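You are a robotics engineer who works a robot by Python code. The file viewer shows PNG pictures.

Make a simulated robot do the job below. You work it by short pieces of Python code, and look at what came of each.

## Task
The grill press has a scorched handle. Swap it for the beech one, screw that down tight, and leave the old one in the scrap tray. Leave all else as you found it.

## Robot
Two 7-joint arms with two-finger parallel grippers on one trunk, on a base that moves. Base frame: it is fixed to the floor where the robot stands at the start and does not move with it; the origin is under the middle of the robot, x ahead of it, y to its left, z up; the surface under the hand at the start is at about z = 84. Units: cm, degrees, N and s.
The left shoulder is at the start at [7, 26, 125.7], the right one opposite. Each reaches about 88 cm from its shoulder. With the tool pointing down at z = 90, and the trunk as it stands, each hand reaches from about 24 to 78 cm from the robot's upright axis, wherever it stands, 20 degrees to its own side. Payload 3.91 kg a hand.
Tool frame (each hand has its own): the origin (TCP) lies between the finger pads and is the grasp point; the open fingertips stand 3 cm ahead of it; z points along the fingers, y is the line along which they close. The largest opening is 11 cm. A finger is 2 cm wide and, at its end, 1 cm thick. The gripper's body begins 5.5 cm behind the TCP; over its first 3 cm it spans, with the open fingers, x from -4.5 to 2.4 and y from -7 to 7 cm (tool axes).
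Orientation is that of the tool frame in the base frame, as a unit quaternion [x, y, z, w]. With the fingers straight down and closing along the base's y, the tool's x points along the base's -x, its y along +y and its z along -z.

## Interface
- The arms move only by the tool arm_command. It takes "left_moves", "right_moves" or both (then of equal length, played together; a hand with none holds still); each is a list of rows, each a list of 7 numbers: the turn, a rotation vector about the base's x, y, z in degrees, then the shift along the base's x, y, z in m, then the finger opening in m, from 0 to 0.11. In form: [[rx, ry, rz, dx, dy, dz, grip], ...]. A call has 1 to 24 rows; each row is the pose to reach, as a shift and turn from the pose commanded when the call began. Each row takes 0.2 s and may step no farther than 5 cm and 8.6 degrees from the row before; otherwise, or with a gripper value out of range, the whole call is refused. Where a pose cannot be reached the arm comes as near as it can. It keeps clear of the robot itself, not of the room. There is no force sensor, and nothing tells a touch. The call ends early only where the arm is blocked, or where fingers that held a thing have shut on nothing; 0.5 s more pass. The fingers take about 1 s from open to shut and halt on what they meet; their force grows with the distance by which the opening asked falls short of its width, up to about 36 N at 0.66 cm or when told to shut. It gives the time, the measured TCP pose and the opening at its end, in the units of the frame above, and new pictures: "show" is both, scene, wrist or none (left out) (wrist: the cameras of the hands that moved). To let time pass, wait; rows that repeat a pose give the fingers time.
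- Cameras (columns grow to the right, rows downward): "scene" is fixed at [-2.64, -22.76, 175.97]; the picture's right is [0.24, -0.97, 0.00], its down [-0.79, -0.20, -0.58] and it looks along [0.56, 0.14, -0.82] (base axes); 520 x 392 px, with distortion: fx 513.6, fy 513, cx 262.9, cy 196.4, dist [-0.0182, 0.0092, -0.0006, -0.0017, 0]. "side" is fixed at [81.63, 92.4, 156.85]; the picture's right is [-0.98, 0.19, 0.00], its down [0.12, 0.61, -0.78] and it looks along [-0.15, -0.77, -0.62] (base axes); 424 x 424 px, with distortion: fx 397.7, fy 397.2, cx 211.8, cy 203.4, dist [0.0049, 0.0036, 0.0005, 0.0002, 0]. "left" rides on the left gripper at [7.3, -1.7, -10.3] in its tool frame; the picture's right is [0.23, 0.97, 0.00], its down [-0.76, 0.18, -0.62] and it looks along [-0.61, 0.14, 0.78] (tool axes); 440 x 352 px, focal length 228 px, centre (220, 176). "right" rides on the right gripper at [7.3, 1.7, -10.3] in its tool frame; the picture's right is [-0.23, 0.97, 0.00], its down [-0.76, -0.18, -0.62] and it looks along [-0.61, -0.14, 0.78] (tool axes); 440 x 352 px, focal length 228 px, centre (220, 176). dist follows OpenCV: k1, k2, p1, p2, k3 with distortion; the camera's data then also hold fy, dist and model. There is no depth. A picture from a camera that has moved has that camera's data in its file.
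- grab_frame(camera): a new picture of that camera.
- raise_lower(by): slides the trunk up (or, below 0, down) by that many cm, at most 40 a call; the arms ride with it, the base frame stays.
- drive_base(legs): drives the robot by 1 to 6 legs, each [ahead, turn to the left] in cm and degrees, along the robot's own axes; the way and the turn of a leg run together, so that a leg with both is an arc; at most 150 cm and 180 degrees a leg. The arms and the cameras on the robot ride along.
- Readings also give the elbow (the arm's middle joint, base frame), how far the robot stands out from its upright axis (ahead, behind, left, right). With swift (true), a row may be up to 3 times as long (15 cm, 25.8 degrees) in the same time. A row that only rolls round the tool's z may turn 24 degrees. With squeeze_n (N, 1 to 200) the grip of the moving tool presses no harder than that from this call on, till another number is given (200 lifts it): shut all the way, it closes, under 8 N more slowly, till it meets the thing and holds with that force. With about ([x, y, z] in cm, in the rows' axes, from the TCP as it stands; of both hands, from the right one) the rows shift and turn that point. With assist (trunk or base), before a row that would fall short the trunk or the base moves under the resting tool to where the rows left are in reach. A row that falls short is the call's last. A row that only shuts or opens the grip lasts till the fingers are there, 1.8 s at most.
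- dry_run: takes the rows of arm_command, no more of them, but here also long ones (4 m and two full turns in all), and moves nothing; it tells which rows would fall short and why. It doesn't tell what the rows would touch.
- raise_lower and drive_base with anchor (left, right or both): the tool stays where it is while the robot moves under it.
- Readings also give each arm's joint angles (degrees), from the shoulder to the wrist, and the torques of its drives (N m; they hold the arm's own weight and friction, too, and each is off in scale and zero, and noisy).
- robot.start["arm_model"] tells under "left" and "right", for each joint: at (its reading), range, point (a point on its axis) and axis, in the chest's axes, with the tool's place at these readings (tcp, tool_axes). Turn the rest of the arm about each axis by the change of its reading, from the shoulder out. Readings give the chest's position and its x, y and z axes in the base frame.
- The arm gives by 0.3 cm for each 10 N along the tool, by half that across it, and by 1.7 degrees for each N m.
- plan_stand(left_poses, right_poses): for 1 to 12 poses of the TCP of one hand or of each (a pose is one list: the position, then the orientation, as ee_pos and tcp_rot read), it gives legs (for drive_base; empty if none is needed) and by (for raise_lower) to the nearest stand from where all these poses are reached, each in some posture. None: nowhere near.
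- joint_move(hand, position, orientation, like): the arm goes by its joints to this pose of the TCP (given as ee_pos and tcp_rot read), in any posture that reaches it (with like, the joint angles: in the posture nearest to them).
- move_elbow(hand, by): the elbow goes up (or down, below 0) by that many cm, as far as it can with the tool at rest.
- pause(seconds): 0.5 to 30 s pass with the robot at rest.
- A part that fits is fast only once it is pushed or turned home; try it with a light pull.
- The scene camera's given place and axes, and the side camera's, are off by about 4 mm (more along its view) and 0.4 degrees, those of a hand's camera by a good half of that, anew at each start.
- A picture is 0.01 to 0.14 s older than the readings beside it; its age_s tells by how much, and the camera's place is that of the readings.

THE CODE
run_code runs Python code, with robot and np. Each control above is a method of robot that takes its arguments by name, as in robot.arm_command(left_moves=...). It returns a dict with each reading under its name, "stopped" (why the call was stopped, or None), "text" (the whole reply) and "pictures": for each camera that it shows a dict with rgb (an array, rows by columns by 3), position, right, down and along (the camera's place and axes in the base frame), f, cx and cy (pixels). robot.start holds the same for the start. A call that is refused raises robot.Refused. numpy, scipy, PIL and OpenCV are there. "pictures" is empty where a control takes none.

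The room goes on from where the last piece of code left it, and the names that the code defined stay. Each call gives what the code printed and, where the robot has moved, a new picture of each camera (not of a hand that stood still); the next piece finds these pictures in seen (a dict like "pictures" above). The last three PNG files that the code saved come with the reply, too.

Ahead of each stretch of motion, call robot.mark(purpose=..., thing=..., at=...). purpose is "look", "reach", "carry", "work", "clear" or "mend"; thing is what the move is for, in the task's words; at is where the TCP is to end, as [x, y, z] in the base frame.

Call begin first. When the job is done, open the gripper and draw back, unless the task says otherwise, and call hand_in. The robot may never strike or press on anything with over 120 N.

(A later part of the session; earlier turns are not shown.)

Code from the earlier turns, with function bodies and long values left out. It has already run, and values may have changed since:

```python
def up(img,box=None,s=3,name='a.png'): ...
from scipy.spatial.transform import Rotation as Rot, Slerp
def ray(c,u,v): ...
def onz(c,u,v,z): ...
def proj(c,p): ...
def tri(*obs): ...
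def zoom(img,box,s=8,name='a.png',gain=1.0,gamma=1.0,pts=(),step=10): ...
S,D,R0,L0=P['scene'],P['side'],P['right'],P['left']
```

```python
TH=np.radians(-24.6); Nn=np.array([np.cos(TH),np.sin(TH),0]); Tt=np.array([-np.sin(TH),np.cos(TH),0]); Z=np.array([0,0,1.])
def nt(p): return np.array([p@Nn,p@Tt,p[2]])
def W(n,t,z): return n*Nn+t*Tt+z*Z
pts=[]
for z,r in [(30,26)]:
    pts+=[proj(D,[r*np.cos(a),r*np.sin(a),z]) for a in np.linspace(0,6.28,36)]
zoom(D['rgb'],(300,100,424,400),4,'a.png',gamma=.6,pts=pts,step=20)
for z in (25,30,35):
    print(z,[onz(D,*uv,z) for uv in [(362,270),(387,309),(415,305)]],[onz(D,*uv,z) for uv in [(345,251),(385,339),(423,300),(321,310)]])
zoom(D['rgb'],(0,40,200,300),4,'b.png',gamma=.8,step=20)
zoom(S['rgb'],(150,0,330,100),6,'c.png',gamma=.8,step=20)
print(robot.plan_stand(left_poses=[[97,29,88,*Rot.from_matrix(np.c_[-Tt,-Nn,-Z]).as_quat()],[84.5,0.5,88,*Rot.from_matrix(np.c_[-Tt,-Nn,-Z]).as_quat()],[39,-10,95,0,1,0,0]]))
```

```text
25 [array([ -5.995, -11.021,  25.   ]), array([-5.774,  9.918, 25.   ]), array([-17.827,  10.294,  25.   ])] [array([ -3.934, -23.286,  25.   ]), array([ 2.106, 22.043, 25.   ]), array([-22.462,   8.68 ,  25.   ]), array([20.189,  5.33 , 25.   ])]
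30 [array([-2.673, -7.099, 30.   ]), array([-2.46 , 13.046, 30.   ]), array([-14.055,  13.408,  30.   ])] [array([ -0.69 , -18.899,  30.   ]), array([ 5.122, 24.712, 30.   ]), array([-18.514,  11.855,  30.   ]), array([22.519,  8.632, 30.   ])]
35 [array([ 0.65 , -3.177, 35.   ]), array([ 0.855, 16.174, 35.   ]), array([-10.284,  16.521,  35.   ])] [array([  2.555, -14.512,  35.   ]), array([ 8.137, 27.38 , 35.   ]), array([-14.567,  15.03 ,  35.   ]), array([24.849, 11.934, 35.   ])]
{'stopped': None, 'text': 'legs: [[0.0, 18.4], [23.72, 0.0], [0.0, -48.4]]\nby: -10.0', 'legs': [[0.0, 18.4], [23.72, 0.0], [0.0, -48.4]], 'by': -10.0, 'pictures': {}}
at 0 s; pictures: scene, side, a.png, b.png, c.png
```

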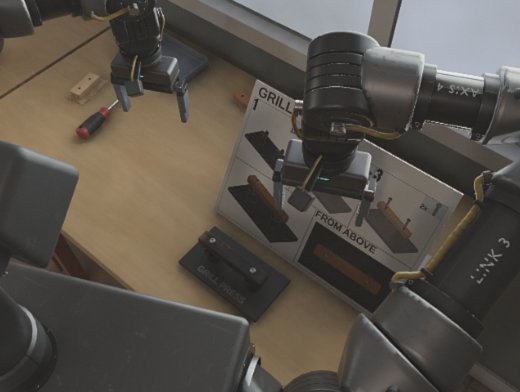

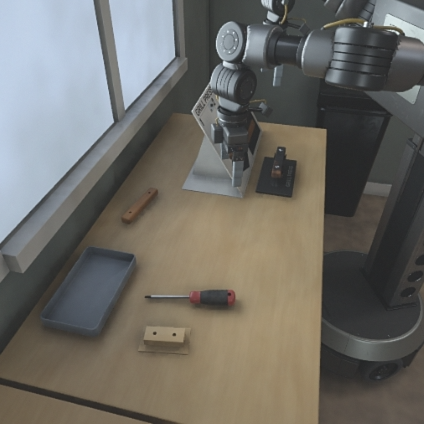

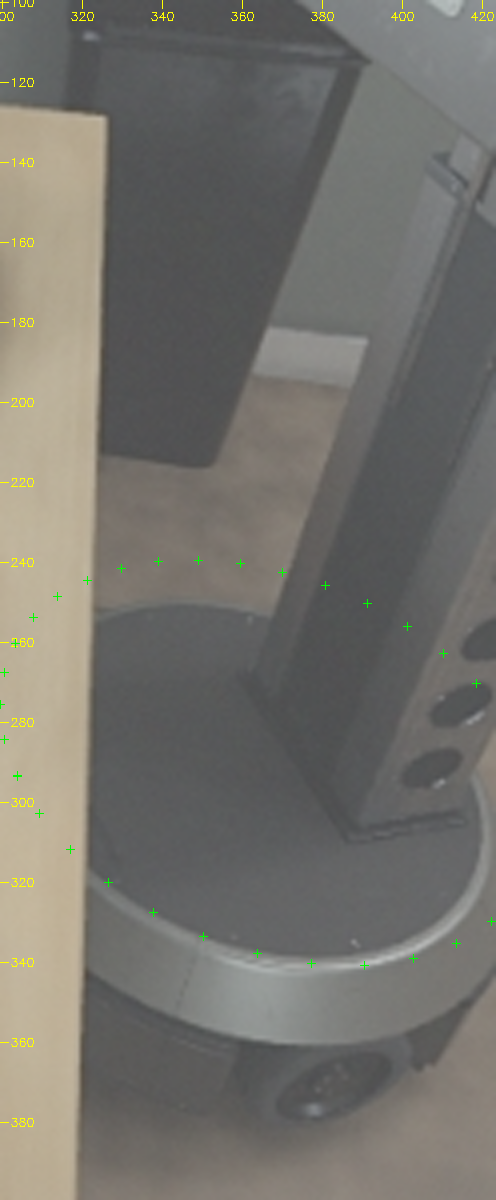

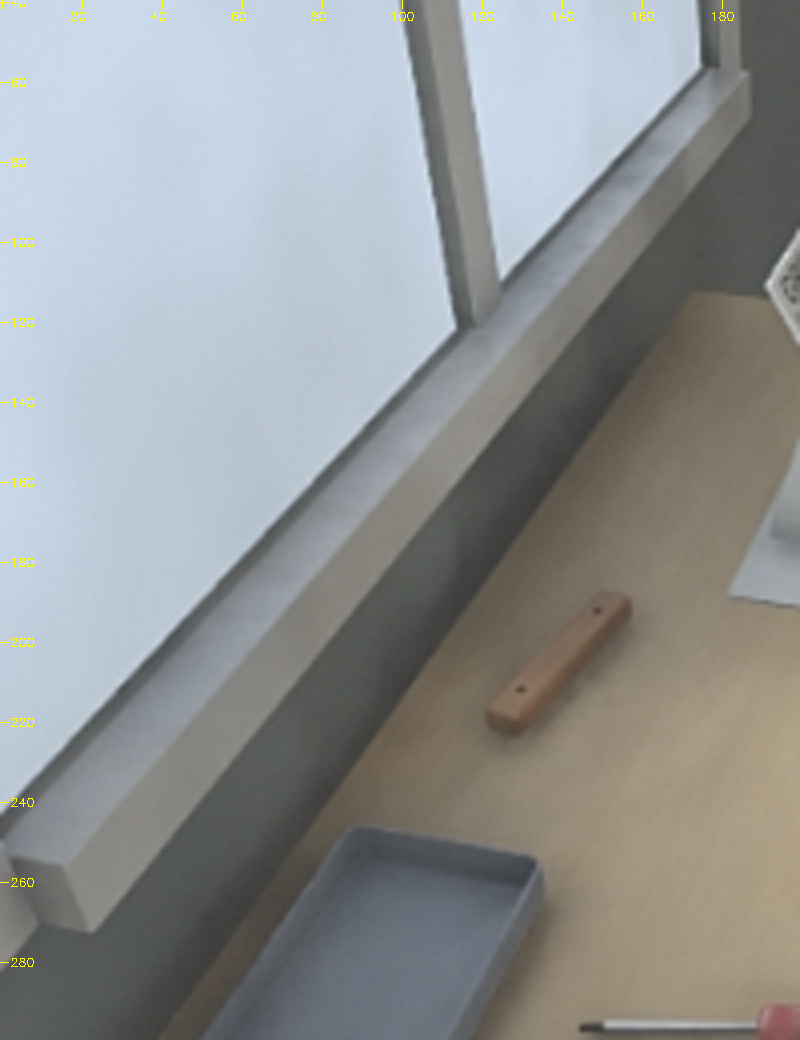

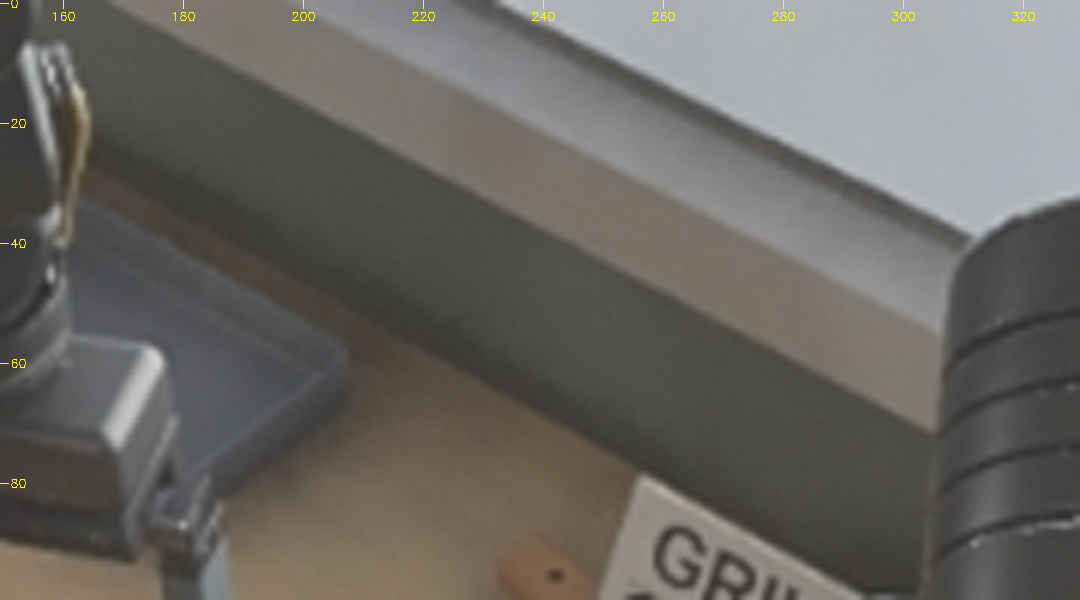

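```python
def line_nz(*obs):
    A=[];b=[]
    for c,u,v in obs:
        o,r=ray(c,u,v);o=nt(o);r=nt(r)
        A.append([r[2],-r[0]]);b.append(r[2]*o[0]-r[0]*o[2])
    return np.linalg.lstsq(np.array(A),np.array(b),rcond=None)[0]
print('sill top',line_nz((D,15.5,255),(S,300,52)),'bottom',line_nz((D,22.5,272),(S,300,69)))
print('sill end',nt(onz(D,15.5,255,104)))
from scipy.optimize import least_squares
AM=robot.start['arm_model']
def rotm(a,th):
    K=np.array([[0,-a[2],a[1]],[a[2],0,-a[0]],[-a[1],a[0],0]]);return np.eye(3)+np.sin(th)*K+(1-np.cos(th))*K@K
_AM={h:dict(at=np.array(m['at']),pt=np.array(m['point']),ax=np.array([np.array(a)/np.linalg.norm(a) for a in m['axis']]),rng=np.array(m['range']),tcp=np.array(m['tcp']),R=np.array(m['tool_axes']).T) for h,m in AM.items()}
def fk(h,q,full=False):
    m=_AM[h];R=np.eye(3);t=np.zeros(3);ps=[];axs=[]
    for i in range(7):
        ps.append(R@m['pt'][i]+t);axs.append(R@m['ax'][i])
        Ri=rotm(m['ax'][i],np.radians(q[i]-m['at'][i]))
        t=t+R@(m['pt'][i]-Ri@m['pt'][i]);R=R@Ri
    p=R@m['tcp']+t
    return (p,R@m['R'],np.array(ps),np.array(axs)) if full else (p,R@m['R'])
def ik(h,p,R,q0,marg=1.0):
    m=_AM[h];lo=m['rng'][:,0]+marg;hi=m['rng'][:,1]-marg
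    q0=np.clip(q0,lo+1e-3,hi-1e-3)
    def f(q):
        a,b=fk(h,q);return np.r_[a-p,30*Rot.from_matrix(b@R.T).as_rotvec(),0.002*(q-q0)]
    def J(q):
        a,b,ps,axs=fk(h,q,True);k=np.pi/180
        return np.vstack([np.cross(axs,a-ps).T*k,30*axs.T*k,0.002*np.eye(7)])
    s=least_squares(f,q0,J,bounds=(lo,hi),max_nfev=60)
    return s.x,np.linalg.norm(s.fun[:6])
def Rz(d): return Rot.from_euler('z',d,degrees=True).as_matrix()
def local(st,p,R):
    x,y,hd,zc=st;M=Rz(hd);return M.T@(np.array(p)-[x,y,zc]),M.T@R
rng=np.random.default_rng(0)
def ikw(h,st,p,R,q0=None,n=6):
    a,b=local(st,p,R);best=None
    for i in range(n):
        s=(_AM[h]['at'] if q0 is None else np.array(q0,float)).copy()
        if i>0: s[6]=rng.uniform(-170,170)
        if i>2: s=rng.uniform(*_AM[h]['rng'].T)
        q,e=ik(h,a,b,s)
        if best is None or e<best[1]-0.02: best=(q,e)
        if e<0.05: break
    return best
def frame(z,x):
    z=np.array(z,float);z/=np.linalg.norm(z);x=np.array(x,float);x=x-z*(x@z);x/=np.linalg.norm(x);return np.c_[x,np.cross(z,x),z]
def hd(a): return np.array([np.cos(np.radians(a)),np.sin(np.radians(a)),0])
def down(camdir): return frame(-Z,hd(camdir))
A=np.array([42.97,-1.63,91.3]);B=np.array([38.73,-10.65,91.3])
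tests={'L sd':('left',[74,36.5,87],down(166)),
'L blk':('left',[84,44.5,89],down(165)),
'L tray':('left',[96,30,88],down(66)),
'L tray2':('left',[96,30,88],down(246)),
'L beech':('left',[84.5,.7,87.5],down(54)),
'L beech2':('left',[84.5,.7,87.5],down(234)),
'L handle':('left',(A+B)/2+[0,0,1],down(65)),
'L handle2':('left',(A+B)/2+[0,0,1],down(245)),
'L B':('left',B+[0,0,4],down(155)),
'L A':('left',A+[0,0,4],down(155)),
'R A':('right',A+[0,0,17],down(0)),
'R B':('right',B+[0,0,17],down(0)),
'L steady':('left',A+[0,0,-2]+2*Tt,frame(-Tt*np.cos(.6)-Z*np.sin(.6),Z)),
}
for st in [(*W(12,22,0)[:2],-24.6,120),(*W(10,25,0)[:2],-35,118)]:
    print(st)
    for k,(h,p,R) in tests.items():
        q,e=ikw(h,st,p,R);print(f'{k:10s}',q.round(0),round(e,2))
```

```text
sill top [91.011 94.501] bottom [89.855 90.588]
sill end [ 82.593  76.609 104.   ]
(np.float64(20.06901073829365), np.float64(15.007824891910694), -24.6, 120)
L sd       [  95.   65. -113.  120.  -73.   -7.  154.] 0.0
L blk      [ 100.   67. -114.   94.  -75.    3.  126.] 0.0
L tray     [ 103.   31. -146.   62.  -49.   31.   38.] 0.0
L tray2    [ 103.   31. -146.   62.  -49.   31. -142.] 0.0
L beech    [ 100.    1. -138.   62.  -50.   30.   56.] 0.0
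L beech2   [  96.    3. -126.   57.  -62.   24. -133.] 0.0
L handle   [ 93. -22. -95. 110. -83.   1. 132.] 0.22
L handle2  [ 93. -22. -95. 110. -83.   1. -48.] 0.22
L B        [  97.  -22.  -91.  105.  -81.    5. -143.] 3.24
L A        [  66.   -4. -130.  143.   83. -114.   72.] 14.36
R A        [126.   6. -88. 141. -64.  25.  28.] 0.0
R B        [ 163.   -0. -146.  143.  -10.   26.    4.] 3.62
L steady   [  52.   28.  -86.  136.  -38.  -34. -109.] 0.0
(np.float64(19.499380896980718), np.float64(18.5680948035727), -35, 118)
L sd       [  99.   77. -112.  128.  -78.   -6.  161.] 0.0
L blk      [ 102.   82. -110.  102.  -83.    0.  130.] 0.0
L tray     [ 108.   47. -141.   72.  -58.   23.   37.] 0.0
L tray2    [ 104.   49. -130.   69.  -66.   19. -148.] 0.0
L beech    [ 102.   14. -132.   70.  -57.   24.   57.] 0.0
L beech2   [ 103.   14. -133.   70.  -56.   24. -122.] 0.0
L handle   [100. -16. -97. 111. -77.   5. 137.] 0.0
L handle2  [ 104.  -17. -101.  112.  -71.    7.  -42.] 0.0
L B        [ 109.  -22.  -99.  101.  -71.   14. -136.] 0.0
L A        [ 101.  -14. -103.   76.  -83.   30.  171.] 17.96
R A        [121.   4. -83. 132. -75.  29.   8.] 0.0
R B        [126.  21. -91. 141. -70.  30.   0.] 0.0
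L steady   [  54.   32.  -85.  141.  -37.  -42. -101.] 0.0
at 0 s; pictures: none, as the robot has not moved
```

```python
def vline(*obs):
    A_=[];b=[]
    for c,u,v in obs:
        o,r=ray(c,u,v);A_.append([r[1],-r[0]]);b.append(r[1]*o[0]-r[0]*o[1])
    return np.r_[np.linalg.lstsq(np.array(A_),np.array(b),rcond=None)[0],0]
print('mullion',nt(vline((D,106,40),(S,370,40))),nt(vline((D,114,40),(S,387,40))))
def ik6(h,st,p,R,marg=6):
    # roll left free; returns the posture with the given margin on joints 1-6
    a,b=local(st,p,R);m=_AM[h];lo=m['rng'][:6,0]+marg;hi=m['rng'][:6,1]-marg
    q0=np.clip(m['at'][:6],lo+.1,hi-.1)
    def f(q):
        pp,RR=fk(h,np.r_[q,0]);return np.r_[pp-a,30*(RR[:,2]-b[:,2]),0.002*(q-q0)]
    s=least_squares(f,q0,bounds=(lo,hi),max_nfev=40)
    RR=fk(h,np.r_[s.x,0])[1];sg=np.sign(m['ax'][6]@m['R'][:,2])
    j7=sg*np.degrees(np.arctan2(b[:,0]@RR[:,1],b[:,0]@RR[:,0]))
    return np.r_[s.x,j7],np.linalg.norm(s.fun[:6])
for n_,t_,h_,zc in [(10,25,-35,125.7),(10,30,-42,125.7),(12,32,-48,125.7),(8,28,-42,125.7),(8,28,-42,120),(10,32,-48,122)]:
    st=(*W(n_,t_,0)[:2],h_,zc);print(n_,t_,np.array(st))
    for k,(h,p,R) in tests.items():
        if k[-1]=='2':continue
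        q,e=ik6(h,st,p,R);print(f'   {k:10s}',q.round(0),round(e,2))
```

```text
mullion [89.683 15.668  0.   ] [89.259 11.822  0.   ]
10 25 [ 19.499  18.568 -35.    125.7  ]
   L sd       [  89.   73. -119.  121.  -64.  -15.  155.] 0.0
   L blk      [  93.   79. -116.   98.  -67.   -2.  128.] 0.0
   L tray     [  87.   49. -113.   61.  -67.   11.   25.] 0.0
   L beech    [  86.   16. -113.   57.  -68.   10.   43.] 0.0
   L handle   [  89.  -17. -104.  106.  -77.   -5.  133.] 0.0
   L B        [  90.  -17.  -98.  101.  -78.   -2. -142.] 2.72
   L A        [  95.  -11. -104.  120.  -75.   -3. -130.] 0.0
   R A        [113.   1. -91. 135. -73.  16.  11.] 0.0
   R B        [ 145.   -1. -141.  138.  -21.   15.   -6.] 2.05
   L steady   [  47.   34.  -95.  131.  -16.  -36. -125.] 0.0
10 30 [ 21.581  23.114 -42.    125.7  ]
   L sd       [  88.   77. -120.  128.  -64.  -19.  165.] 0.0
   L blk      [  93.   88. -116.  108.  -68.   -7.  136.] 0.0
   L tray     [  89.   58. -114.   75.  -65.    6.   36.] 0.0
   L beech    [  87.   21. -112.   65.  -68.    7.   52.] 0.0
   L handle   [  90.  -17. -105.  102.  -75.   -3.  135.] 0.0
   L B        [  90.  -17.  -98.   95.  -78.   -1. -141.] 2.56
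   L A        [  95.  -11. -104.  115.  -74.   -2. -127.] 0.0
   R A        [113.   4. -92. 133. -74.  16.  -0.] 0.0
   R B        [ 143.    4. -141.  138.  -25.   13.  -16.] 0.17
   L steady   [  44.   32.  -93.  130.  -13.  -43. -126.] 0.0
12 32 [ 24.232  24.1   -48.    125.7  ]
   L sd       [  86.   85. -122.  136.  -64.  -25.  169.] 0.0
   L blk      [  91.   99. -115.  117.  -69.  -10.  139.] 0.0
   L tray     [  91.   70. -116.   88.  -65.    1.   42.] 0.0
   L beech    [  88.   31. -112.   79.  -67.    2.   61.] 0.0
   L handle   [  92.  -16. -106.  104.  -73.   -3.  143.] 0.0
   L B        [  91.  -17.  -99.   96.  -78.   -0. -134.] 1.74
   L A        [  95.  -11. -104.  118.  -75.   -2. -119.] 0.0
   R A        [113.   2. -92. 133. -73.  16.  -4.] 0.0
   R B        [113.  19. -96. 138. -74.  16. -18.] 0.0
   L steady   [  36.   33.  -90.  133.   -6.  -50. -133.] 0.0
8 28 [ 18.93   22.128 -42.    125.7  ]
   L sd       [  89.   79. -119.  123.  -64.  -16.  159.] 0.0
   L blk      [  93.   87. -116.  102.  -68.   -4.  131.] 0.0
   L tray     [  88.   57. -114.   66.  -66.    9.   30.] 0.0
   L beech    [  87.   22. -113.   60.  -68.    9.   46.] 0.0
   L handle   [  92.  -13. -107.  105.  -73.   -3.  134.] 0.0
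   L B        [  92.  -17. -100.   95.  -78.    1. -141.] 0.61
   L A        [  95.   -7. -104.  118.  -74.   -2. -129.] 0.0
   R A        [112.   1. -93. 127. -74.  16.  -4.] 0.0
   R B        [112.  17. -95. 134. -76.  16. -14.] 0.0
   L steady   [  46.   37.  -94.  130.  -13.  -39. -125.] 0.0
8 28 [ 18.93   22.128 -42.    120.   ]
   L sd       [  97.   82. -114.  129.  -76.  -10.  164.] 0.0
   L blk      [ 129.   88. -141.  105.  -78.   -2.  133.] 0.51
   L tray     [  95.   58. -114.   70.  -73.    9.   30.] 0.0
   L beech    [  93.   24. -111.   65.  -72.   11.   48.] 0.0
   L handle   [  99.  -12. -101.  108.  -75.    4.  137.] 0.0
   L B        [ 101.  -17.  -97.   97.  -78.    9. -138.] 0.31
   L A        [ 102.   -6.  -99.  121.  -75.    6. -127.] 0.0
   R A        [120.   3. -89. 125. -74.  25.  -5.] 0.0
   R B        [119.  19. -91. 133. -76.  26. -15.] 0.0
   L steady   [  53.   36.  -90.  138.  -25.  -44. -109.] 0.0
10 32 [ 22.413  24.933 -48.    122.   ]
   L sd       [  93.   86. -117.  137.  -73.  -17.  172.] 0.0
   L blk      [  94.   98. -108.  116.  -78.   -6.  140.] 0.0
   L tray     [  95.   69. -114.   85.  -71.    4.   40.] 0.0
   L beech    [  91.   30. -111.   76.  -70.    6.   59.] 0.0
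   L handle   [  96.  -13. -103.  105.  -74.    2.  141.] 0.0
   L B        [  97.  -17.  -98.   95.  -78.    6. -135.] 0.72
   L A        [ 100.   -8. -100.  119.  -75.    3. -121.] 0.0
   R A        [117.   3. -90. 128. -74.  22. -10.] 0.0
   R B        [117.  19. -93. 132. -77.  22. -23.] 0.0
   L steady   [  44.   33.  -87.  137.  -19.  -52. -117.] 0.0
at 0 s; pictures: none, as the robot has not moved
```

```python
for zc in (125.7,120,115):
    print(zc,ik6('left',(0,0,0,zc),[74,36.5,87.4],down(166),marg=2), ik6('left',(0,0,0,zc),[74,36.5,95],down(166),marg=2))
r=robot.dry_run(left_moves=[[0,0,-14,.125,.216,-.10,.06],[0,0,-14,.125,.216,-.186,.06]])
print(r['text'])
print({k:v for k,v in robot.start.items() if k not in('pictures','arm_model','text')})
```

```text
125.7 (array([  82.948,    9.358, -145.   ,   18.842,  -49.772,   45.837,  108.948]), np.float64(3.571922982598796)) (array([  90.647,    9.718, -145.   ,   22.047,  -57.618,   48.205,  104.643]), np.float64(2.883441189841513))
120 (array([  88.716,    9.625, -145.   ,   21.243,  -55.71 ,   47.669,  105.695]), np.float64(2.98382670430693)) (array([  96.418,    9.986, -145.   ,   24.392,  -63.073,   49.621,  101.614]), np.float64(2.8609196482157424))
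115 (array([  93.793,    9.867, -145.   ,   23.34 ,  -60.638,   49.009,  102.97 ]), np.float64(2.8199626760980294)) (array([ 101.414,   10.192, -145.   ,   26.315,  -67.472,   50.651,   99.154]), np.float64(3.1747736676177296))
left hand would fall short: row 1, 2 (row 1: joint 3 at its end (1 is at the shoulder); short by 6.6 cm and 3.0 degrees; the last pose is in reach with the trunk moved by -10.0 cm; with assist the robot looks for a place from which the rows are in reach)
{'stopped': None, 'time': 0.0, 'left_ee_pos': [61.54, 14.89, 105.99], 'left_tcp_rot': [0.0, 1.0, 0.0, 0.0], 'left_grip_width': 11.0, 'left_joint angles': [103.8, 11.9, -104.8, 69.2, -83.6, 16.8, 146.4], 'left_joint torques': [18.05, -0.07, 6.48, -0.34, 0.14, 0.53, -0.2], 'left_elbow': [43.97, 31.05, 133.88], 'right_ee_pos': [40.66, -20.65, 114.08], 'right_tcp_rot': [0.001, 1.0, -0.001, 0.001], 'right_grip_width': 11.0, 'right_joint angles': [118.0, 33.6, -93.9, 130.5, -83.6, 25.1, -172.5], 'right_joint torques': [16.78, -2.89, 6.57, -1.8, -0.06, 0.09, 0.02], 'right_elbow': [36.44, -44.4, 141.14], 'trunk travel left (down, up)': [-76.7, 17.3], 'robot x, y, heading': [-0.07, 0.14, 0.1], 'stands out': [66.8, 28.4, 38.7, 50.9], 'chest position': [0.09, -0.02, 125.69], 'chest axes': [[1.0, 0.0, -0.0002], [0.0, 1.0, 0.0001], [0.0002, -0.0001, 1.0]]}
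at 0 s; pictures: scene, side
```

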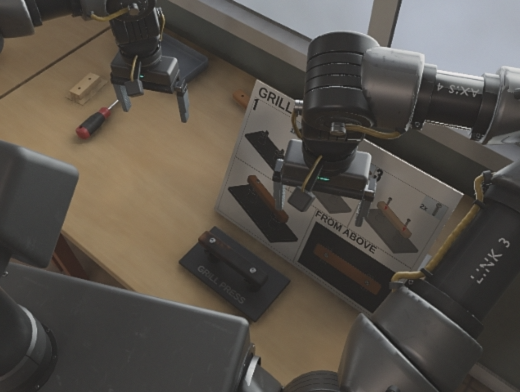

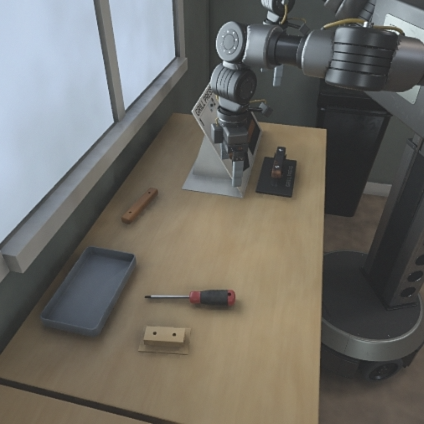

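```python
robot.mark(purpose='reach',thing='screwdriver',at=[80,37,106])
r=robot.drive_base(legs=[[0,50],[29,0],[0,-50]])
print(r['text'])
print({a:b for a,b in r['pictures']['scene'].items() if a!='rgb'})
```

```text
time: 6.7
left_ee_pos: [78.88, 40.49, 105.92]
left_tcp_rot: [-0.022, 1.0, 0.0, 0.001]
left_grip_width: 11.0
left_joint angles: [103.7, 12.0, -104.8, 69.3, -83.6, 16.7, 146.5]
left_joint torques: [18.08, -0.06, 6.85, -0.18, 0.32, 0.58, -0.2]
left_elbow: [60.82, 55.75, 134.06]
right_ee_pos: [59.61, 4.07, 114.09]
right_tcp_rot: [-0.022, 1.0, -0.001, 0.002]
right_grip_width: 11.0
right_joint angles: [118.0, 33.6, -94.1, 130.5, -83.5, 25.0, -172.5]
right_joint torques: [17.09, -3.13, 6.63, -2.03, -0.17, 0.1, 0.03]
right_elbow: [56.53, -19.76, 141.29]
trunk travel left (down, up): [-76.8, 17.2]
robot x, y, heading: [18.14, 23.0, 2.7]
stands out: [66.8, 28.4, 38.8, 50.8]
chest position: [18.14, 22.94, 125.81]
chest axes: [[0.999, 0.0448, -0.0002], [-0.0448, 0.999, -0.0007], [0.0002, 0.0007, 1.0]]
{'position': array([ -2.64, -22.76, 175.97]), 'right': array([ 0.242, -0.97 ,  0.   ]), 'down': array([-0.793, -0.198, -0.576]), 'along': array([ 0.559,  0.14 , -0.818]), 'f': 513.6, 'cx': 262.9, 'cy': 196.4, 'fy': 513.0, 'dist': array([-0.018,  0.009, -0.001, -0.002,  0.   ]), 'model': 'radial', 'age_s': 0.033}
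at 7 s; pictures: scene, right, left, side
```

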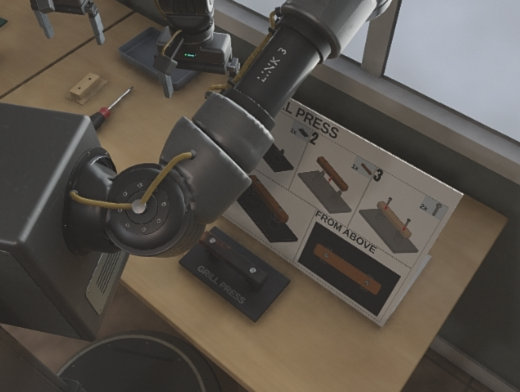

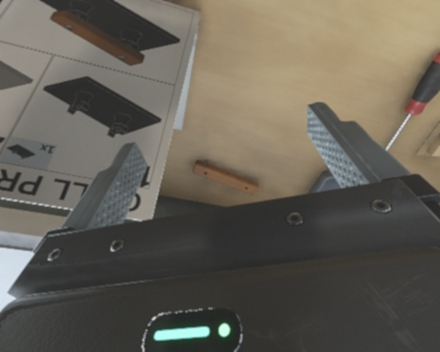

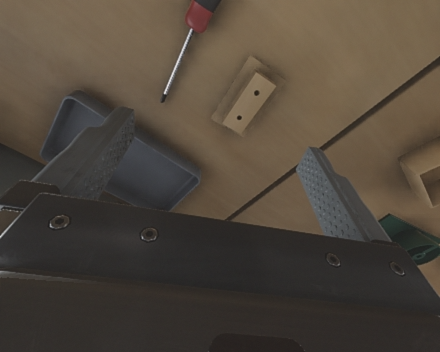

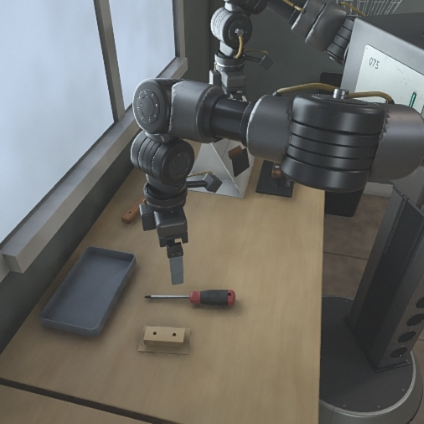

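```python
S1,D1,R1,L1=[seen[k] for k in('scene','side','right','left')]
r1=r
zoom(S1['rgb'],(215,85,470,335),5,'a.png',gamma=.7,step=20)
zoom(L1['rgb'],(140,0,290,145),8,'b.png',gamma=.7)
zoom(R1['rgb'],(20,0,280,215),5,'c.png',gamma=.6,step=20)
```

```text
at 7 s; pictures: a.png, b.png, c.png
```

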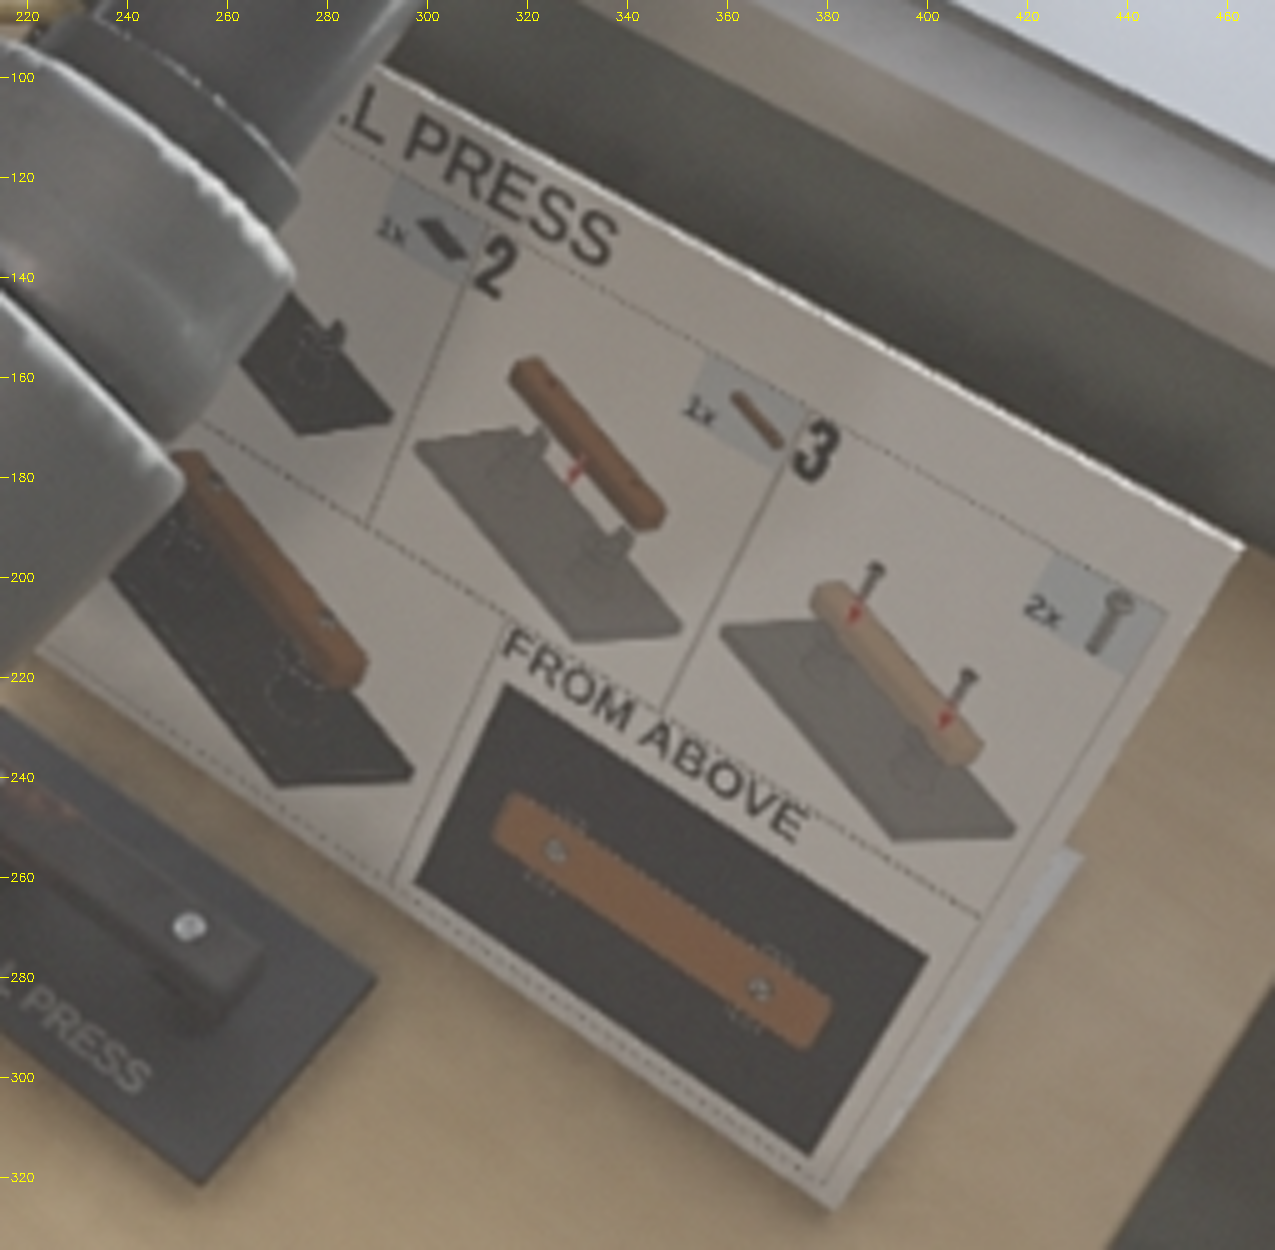

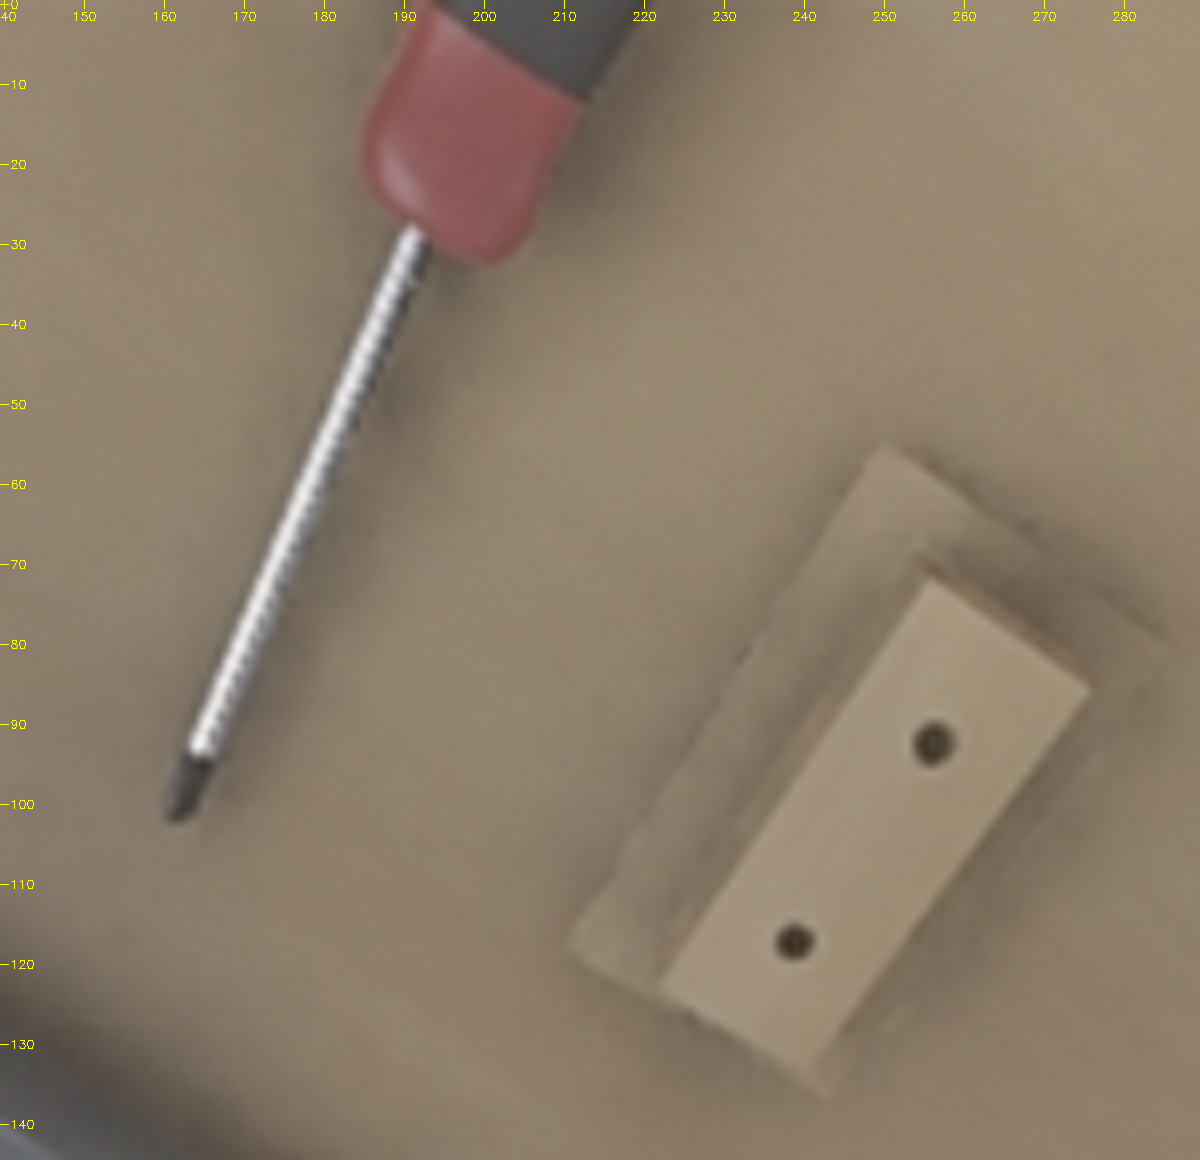

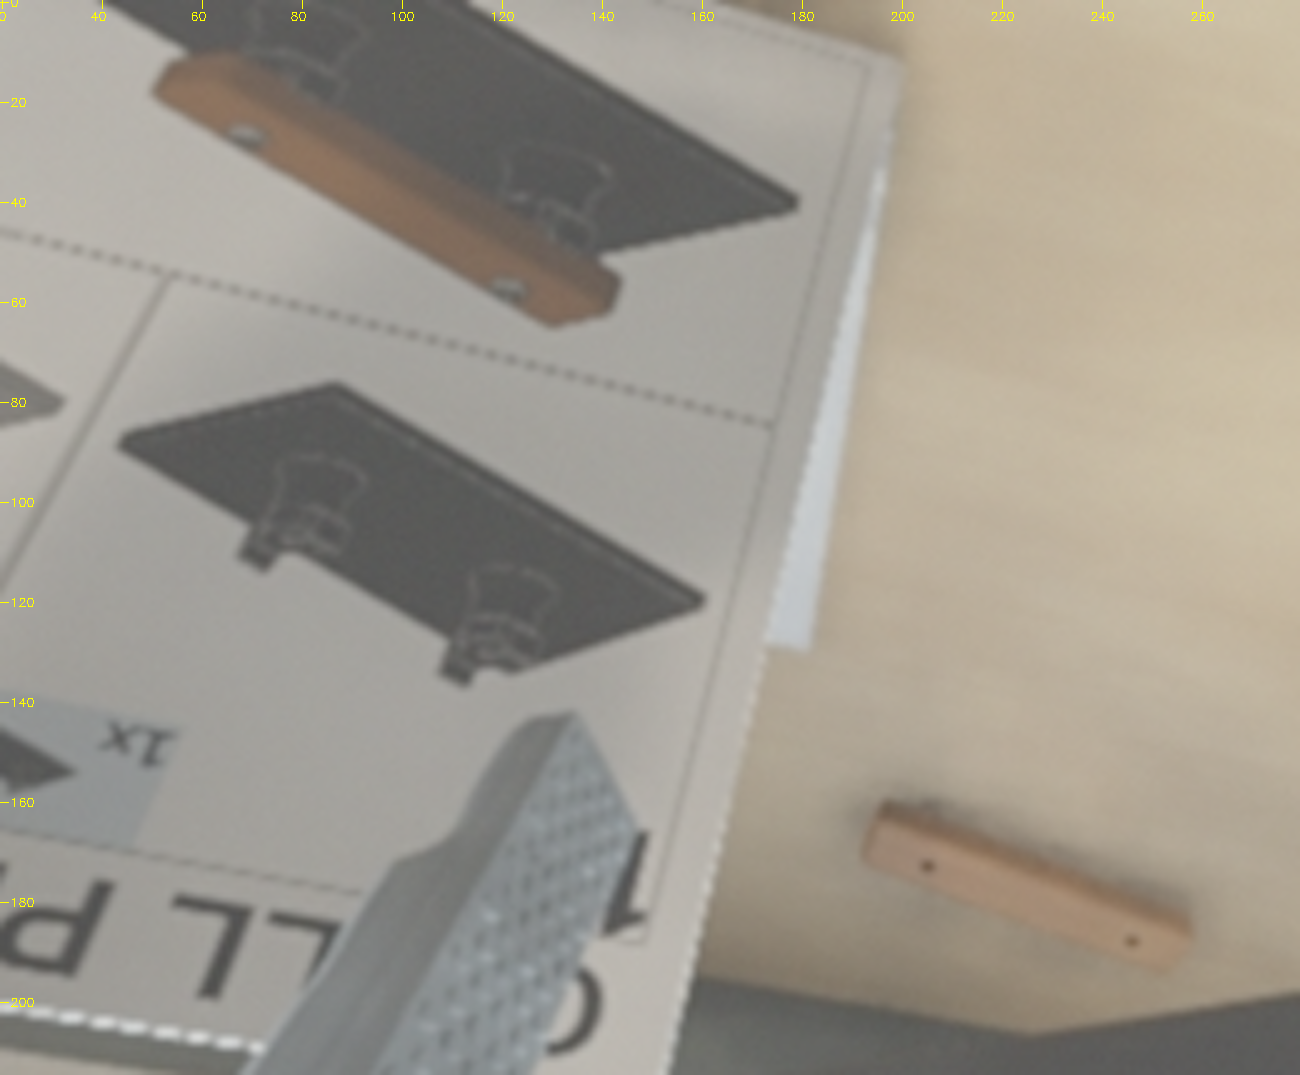

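```python
PIC={'S':('scene',S),'D':('side',D),'R0':('right',R0),'L0':('left',L0),'R1':('right',R1),'L1':('left',L1)}
OBS=[]
def ob(name,sig=.5,**k):
    for p,uv in k.items():
        OBS[:]=[o for o in OBS if not(o[0]==name and o[1]==p)]
        OBS.append((name,p,np.array(uv,float),sig))
ob('A0',S=(212,239.8),R0=(371,44),D=(276.4,166));ob('B0',S=(252.4,269.7),R0=(297.3,24.8),D=(280.2,149.5))
ob('c1',.7,S=(214.3,225.3),R0=(358,80.3),D=(255,190.3));ob('c2',.7,S=(290,280),R0=(242.3,53),D=(264,156.3))
ob('c3',.7,S=(178.3,260.7),D=(291.2,195.3));ob('c4',.7,S=(254.7,321),D=(296,160))
ob('h1',.3,S=(89.3,78.3),D=(154.2,332.7),L1=(238.8,117.2));ob('h2',.3,S=(78.8,87.7),D=(173.8,334),L1=(256.2,92.5))
ob('k1',S=(90.3,72),D=(143,339.5),L1=(240.3,133.2));ob('k2',S=(99.5,76),D=(146.3,325.5),L1=(221.7,122.7));ob('k3',S=(78.8,94.7),D=(184.6,327.5),L1=(255.8,71.2));ob('k4',S=(68.7,90.2),D=(182.7,341.8),L1=(276,85.6))
ob('tip0',L0=(283.6,214),D=(144.2,296.5),L1=(161.2,101.3));ob('blk0',L0=(287.8,210.3),D=(150.3,296.2),L1=(164.6,93.3))
ob('hang',L0=(368.3,151),D=(228.8,293.6),S=(80,126.5));ob('neck0',.8,D=(189,296.3),S=(107,109.5),L1=(192.5,28))
ob('butt0',1.2,L0=(369.5,138.5),D=(234.8,297),S=(80.5,134.5))
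ob('bh1',.3,S=(242,95.4),D=(129.6,211.8),L0=(136.2,202.8),R1=(246,187.7));ob('bh2',.3,D=(148.8,192),R1=(205.1,172.6))
ob('sTL',.8,S=(256.5,78.5),D=(191.5,111));ob('sfoot',.8,D=(182.5,188.7),R1=(181.4,129.8))
def camR(c):
    M=np.c_[c['right'],c['down'],c['along']];u,_,vt=np.linalg.svd(M);return u@vt
def corr(c,e):
    M=camR(c);M2=M@Rot.from_rotvec(np.radians(e[3:6])).as_matrix();d=dict(c)
    d.update(position=np.array(c['position'])+M@e[:3],right=M2[:,0],down=M2[:,1],along=M2[:,2]);return d
def projn(c,Pw):
    q=(np.atleast_2d(Pw)-c['position'])@np.c_[c['right'],c['down'],c['along']];x=q[:,0]/q[:,2];y=q[:,1]/q[:,2]
    if 'dist' in c:
        k1,k2,p1,p2,k3=c['dist'];r2=x*x+y*y;g=1+k1*r2+k2*r2*r2
        x,y=x*g+2*p1*x*y+p2*(r2+2*x*x),y*g+p1*(r2+2*y*y)+2*p2*x*y
    return np.c_[c['f']*x+c['cx'],c.get('fy',c['f'])*y+c['cy']]
CE={k:np.zeros(6) for k in('scene','side','left','right')};PE={};LM={}
def cam(p): 
    k,c=PIC[p];return corr(c,CE[k]+PE.get(p,np.zeros(6)))
def BA(verbose=True):
    names=sorted({o[0] for o in OBS if sum(x[0]==o[0] for x in OBS)>1})
    obs=[o for o in OBS if o[0] in names]
    hp=sorted({o[1] for o in obs if PIC[o[1]][0] in('left','right')});cs=list(CE)
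    for n in names: LM[n]=tri(*[(cam(o[1]),*o[2]) for o in obs if o[0]==n])[0]
    x0=np.r_[np.concatenate([CE[c] for c in cs]),np.zeros(6*len(hp)),np.concatenate([LM[n] for n in names])]
    sg=np.r_[[.3,.3,.6,.3,.3,.3]*2,[.17,.17,.33,.17,.17,.17]*2,[.05,.05,.05,.1,.1,.1]*len(hp)]
    by={}
    for o in obs: by.setdefault(o[1],[]).append(o)
    def f(x):
        L=x[len(sg):].reshape(-1,3);res=[x[:len(sg)]/sg]
        for p,os_ in by.items():
            k,c=PIC[p];i=cs.index(k);e=x[6*i:6*i+6].copy()
            if p in hp: j=24+6*hp.index(p);e+=x[j:j+6]
            uv=projn(corr(c,e),L[[names.index(o[0]) for o in os_]])
            res.append(((uv-[o[2] for o in os_])/np.array([o[3] for o in os_])[:,None]).ravel())
        return np.concatenate(res)
    s=least_squares(f,x0);x=s.x
    for i,c in enumerate(cs): CE[c]=x[6*i:6*i+6]
    for j,p in enumerate(hp): PE[p]=x[24+6*j:30+6*j]
    for i,n in enumerate(names): LM[n]=x[len(sg)+3*i:len(sg)+3*i+3]
    if verbose:
        for c in cs: print(c,CE[c])
        for o in obs:
            d=projn(cam(o[1]),LM[o[0]])[0]-o[2]
            if np.linalg.norm(d)>2.2*o[3]: print('res',o[0],o[1],d)
BA()
for n,p in LM.items(): print(n,p)
```

```text
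scene [ 0.102  0.121 -0.414 -0.05  -0.056  0.075]
side [-0.019  0.023 -0.213 -0.077  0.275  0.126]
left [-0.01  -0.12   0.262  0.081  0.009 -0.063]
right [ 0.069  0.123 -0.205 -0.114  0.041  0.047]
A0 [42.724 -1.447 91.439]
B0 [ 38.482 -10.508  91.351]
bh1 [87.072  4.949 86.138]
bh2 [81.144 -3.178 86.117]
blk0 [83.852 34.036 84.653]
butt0 [65.513 38.774 85.766]
c1 [49.66   0.766 85.03 ]
c2 [ 41.219 -17.273  85.003]
c3 [39.88   5.283 85.084]
c4 [ 31.39  -12.7    85.128]
h1 [83.765 44.614 86.146]
h2 [79.925 45.7   86.149]
hang [66.861 38.792 87.179]
k1 [86.126 45.615 85.992]
k2 [85.236 42.544 86.068]
k3 [77.538 44.672 86.166]
k4 [78.428 47.797 86.162]
neck0 [75.353 36.258 85.193]
sTL [ 67.631  -3.988 110.503]
sfoot [71.14  -5.632 84.359]
tip0 [85.172 33.71  84.514]
at 7 s; pictures: none, as the robot has not moved
```

```python
def pose(r,h): return np.array(r[h+'_ee_pos'],float),Rot.from_quat(r[h+'_tcp_rot']).as_matrix()
CMD={h:list(pose(r1,h))+[11.] for h in('left','right')}
LAST=r1
def dense(h,wps,blend):
    pts=[tuple(CMD[h])]
    for w in wps:
        p,R,g=(list(w)+[None,None])[:3]
        pts.append((pts[-1][0] if p is None else np.array(p,float),pts[-1][1] if R is None else R,pts[-1][2] if g is None else g))
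    def mix(a,b,s): return (a[0]+(b[0]-a[0])*s,Rot.from_rotvec(s*Rot.from_matrix(b[1]@a[1].T).as_rotvec()).as_matrix()@a[1],a[2]+(b[2]-a[2])*s)
    out=[pts[0]]
    for i in range(1,len(pts)):
        if i<len(pts)-1:
            s0=min(.45,blend/max(1e-6,np.linalg.norm(pts[i][0]-pts[i-1][0])));s1=min(.45,blend/max(1e-6,np.linalg.norm(pts[i][0]-pts[i+1][0])))
            a=mix(pts[i],pts[i-1],s0);b=mix(pts[i],pts[i+1],s1);o=out[-1]
            out+=[mix(o,a,s) for s in np.linspace(0,1,6)[1:]]
            out+=[mix(mix(a,pts[i],s),mix(pts[i],b,s),s) for s in np.linspace(0,1,11)[1:]]
        else:
            o=out[-1];out+=[mix(o,pts[i],s) for s in np.linspace(0,1,6)[1:]]
    return out,mix
def plan(moves,v=4.2,w=8.0,blend=4,nmin=2,ease=(.55,.7,.35)):
    info={}
    for h,wps in moves.items():
        d,mix=dense(h,wps,blend)
        c=np.r_[0,np.cumsum([1e-6+max(np.linalg.norm(b[0]-a[0])/v,np.degrees(Rot.from_matrix(b[1]@a[1].T).magnitude())/w) for a,b in zip(d,d[1:])])]
        info[h]=(d,c)
    T=max(c[-1] for d,c in info.values());n=nmin
    while True:
        wt=np.ones(n)
        if n>=3: wt[0]=ease[0];wt[-2]=ease[1]
        if n>=2: wt[-1]=ease[2]
        if wt.sum()>=T:break
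        n+=1
    ss=np.cumsum(wt)/wt.sum();res={}
    for h,(d,c) in info.items():
        res[h]=[]
        for s in ss:
            x=np.interp(s*c[-1],c,np.arange(len(c)));i=min(int(x),len(d)-2);res[h].append(mix(d[i],d[i+1],x-i))
    return res
def rows(h,ps):
    p0,R0_,_=CMD[h]
    return [[*map(float,np.degrees(Rot.from_matrix(R@R0_.T).as_rotvec())),*map(float,(p-p0)/100),float(np.clip(g,0,11)/100)] for p,R,g in ps]
def brief(r,hs=('left','right')):
    print('t',r['time'],'stopped:',r['stopped'],'chest z',r['chest position'][2])
    for h in hs:
        p,R=pose(r,h)
        print(' ',h,p,'err',p-CMD[h][0],np.degrees(Rot.from_matrix(R@CMD[h][1].T).as_rotvec()).round(2),'grip',r[h+'_grip_width'],'\n    q',r[h+'_joint angles'],'tau',r[h+'_joint torques'])
def play(pl,quiet=False,**kw):
    global LAST
    n=len(next(iter(pl.values())));k=-(-n//24);cuts=np.linspace(0,n,k+1).round().astype(int)
    for a,b in zip(cuts,cuts[1:]):
        r=robot.arm_command(**{h+'_moves':rows(h,ps[a:b]) for h,ps in pl.items()},**kw);LAST=r
        for h,ps in pl.items(): CMD[h]=list(ps[b-1])
        extra=[l for l in r['text'].split('\n') if not l.startswith(('time','left_','right_','trunk travel','robot x','stands out','chest'))]
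        if extra: print('MSG',extra)
        if r['stopped'] or any('short' in l for l in extra):
            brief(r,list(pl))
            for h in pl: CMD[h][:2]=pose(r,h)
            raise RuntimeError('stopped')
    if not quiet: brief(r,list(pl))
    return r
def go(left=None,right=None,v=4.2,w=8.0,blend=4,nmin=2,**kw):
    return play(plan({h:x for h,x in(('left',left),('right',right)) if x},v,w,blend,nmin),**kw)
def dry(left=None,right=None,**kw):
    pl=plan({h:x for h,x in(('left',left),('right',right)) if x},**kw);n=len(next(iter(pl.values())))
    idx=np.unique(np.linspace(0,n-1,min(n,24)).round().astype(int))
    print(n,'rows:',robot.dry_run(**{h+'_moves':rows(h,[ps[i] for i in idx]) for h,ps in pl.items()})['text'])
def grip(h,g,**kw): return play({h:[(CMD[h][0],CMD[h][1],g)]},**kw)
def snap(name,k):
    r=robot.grab_frame(camera=k);c=r['pictures'][k];PIC[name]=(k,c);return c['rgb']
ax=LM['butt0']-LM['tip0'];ax/=np.linalg.norm(ax);sd_dir=np.degrees(np.arctan2(ax[1],ax[0]))
gp=LM['neck0']+1.35*ax;print(ax,sd_dir,gp)
robot.mark(purpose='reach',thing='screwdriver',at=[gp[0],gp[1],87.4])
r=go(left=[([gp[0],gp[1],93],down(sd_dir),6.5)])
```

```text
[-0.967  0.249  0.062] 165.55494895068782 [74.048 36.594 85.276]
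MSG ["left joints allow a turn about the tool's z of: [330.0, -30.0]"]
t 8.2 stopped: None chest z 125.84
  left [74.22 36.71 93.18] err [0.172 0.116 0.18 ] [0.01 0.11 0.08] grip 6.51 
    q [97.2, 9.4, -117.9, 82.5, -64.3, 10.5, 146.7] tau [17.29, 0.44, 6.89, 0.31, 0.25, 0.51, -0.21]
at 8 s; pictures: scene, left, side
```

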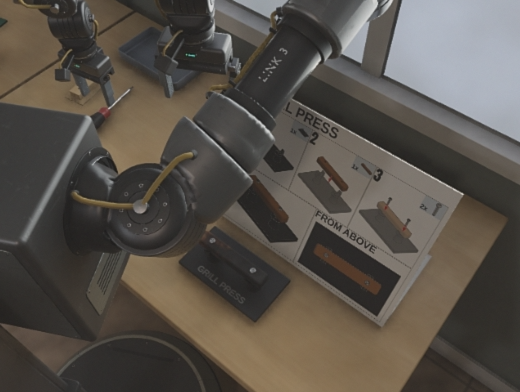

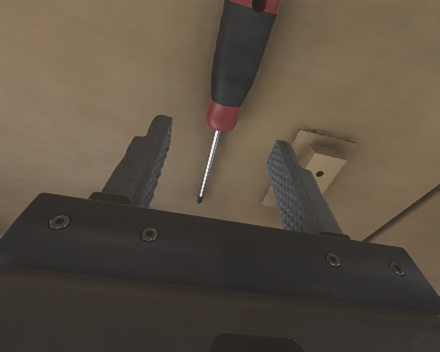

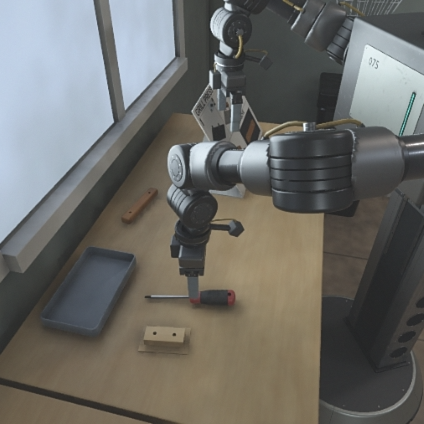

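```python
PIC['L2']=('left',seen['left']);r2=r
c=cam('L2');p,R=pose(r,'left')
print('cam in tool',R.T@(seen['left']['position']-p),R.T@camR(seen['left']))
pts=[projn(c,LM[k])[0] for k in('tip0','blk0','neck0','hang','h2','k3','k4')]+[projn(c,p+R@[x,y,3])[0] for x in(-1,1) for y in(-3.25,3.25)]
zoom(seen['left']['rgb'],(130,0,360,215),5,'a.png',gamma=.6,pts=pts)
zoom(seen['left']['rgb'],(170,90,260,210),10,'b.png',gamma=.6)
cD=cam('D')
zoom(seen['side']['rgb'],(150,210,250,320),10,'c.png',gamma=.7,pts=[projn(cD,p+R@[x,y,3])[0] for x in(-1,1) for y in(-3.25,3.25)])
for i in range(3):
    q=robot.grab_frame(camera='left');print({k:v for k,v in q.items() if k!='pictures'},q['pictures']['left']['position'])
```

```text
cam in tool [  7.433  -1.973 -10.265] [[ 0.226 -0.762 -0.607]
 [ 0.974  0.177  0.141]
 [ 0.    -0.623  0.782]]
{'stopped': None, 'text': 'taken', 'taken': ''} [ 66.55  36.64 103.46]
{'stopped': None, 'text': 'taken', 'taken': ''} [ 66.55  36.64 103.46]
{'stopped': None, 'text': 'taken', 'taken': ''} [ 66.55  36.64 103.46]
at 8 s; pictures: a.png, b.png, c.png
```

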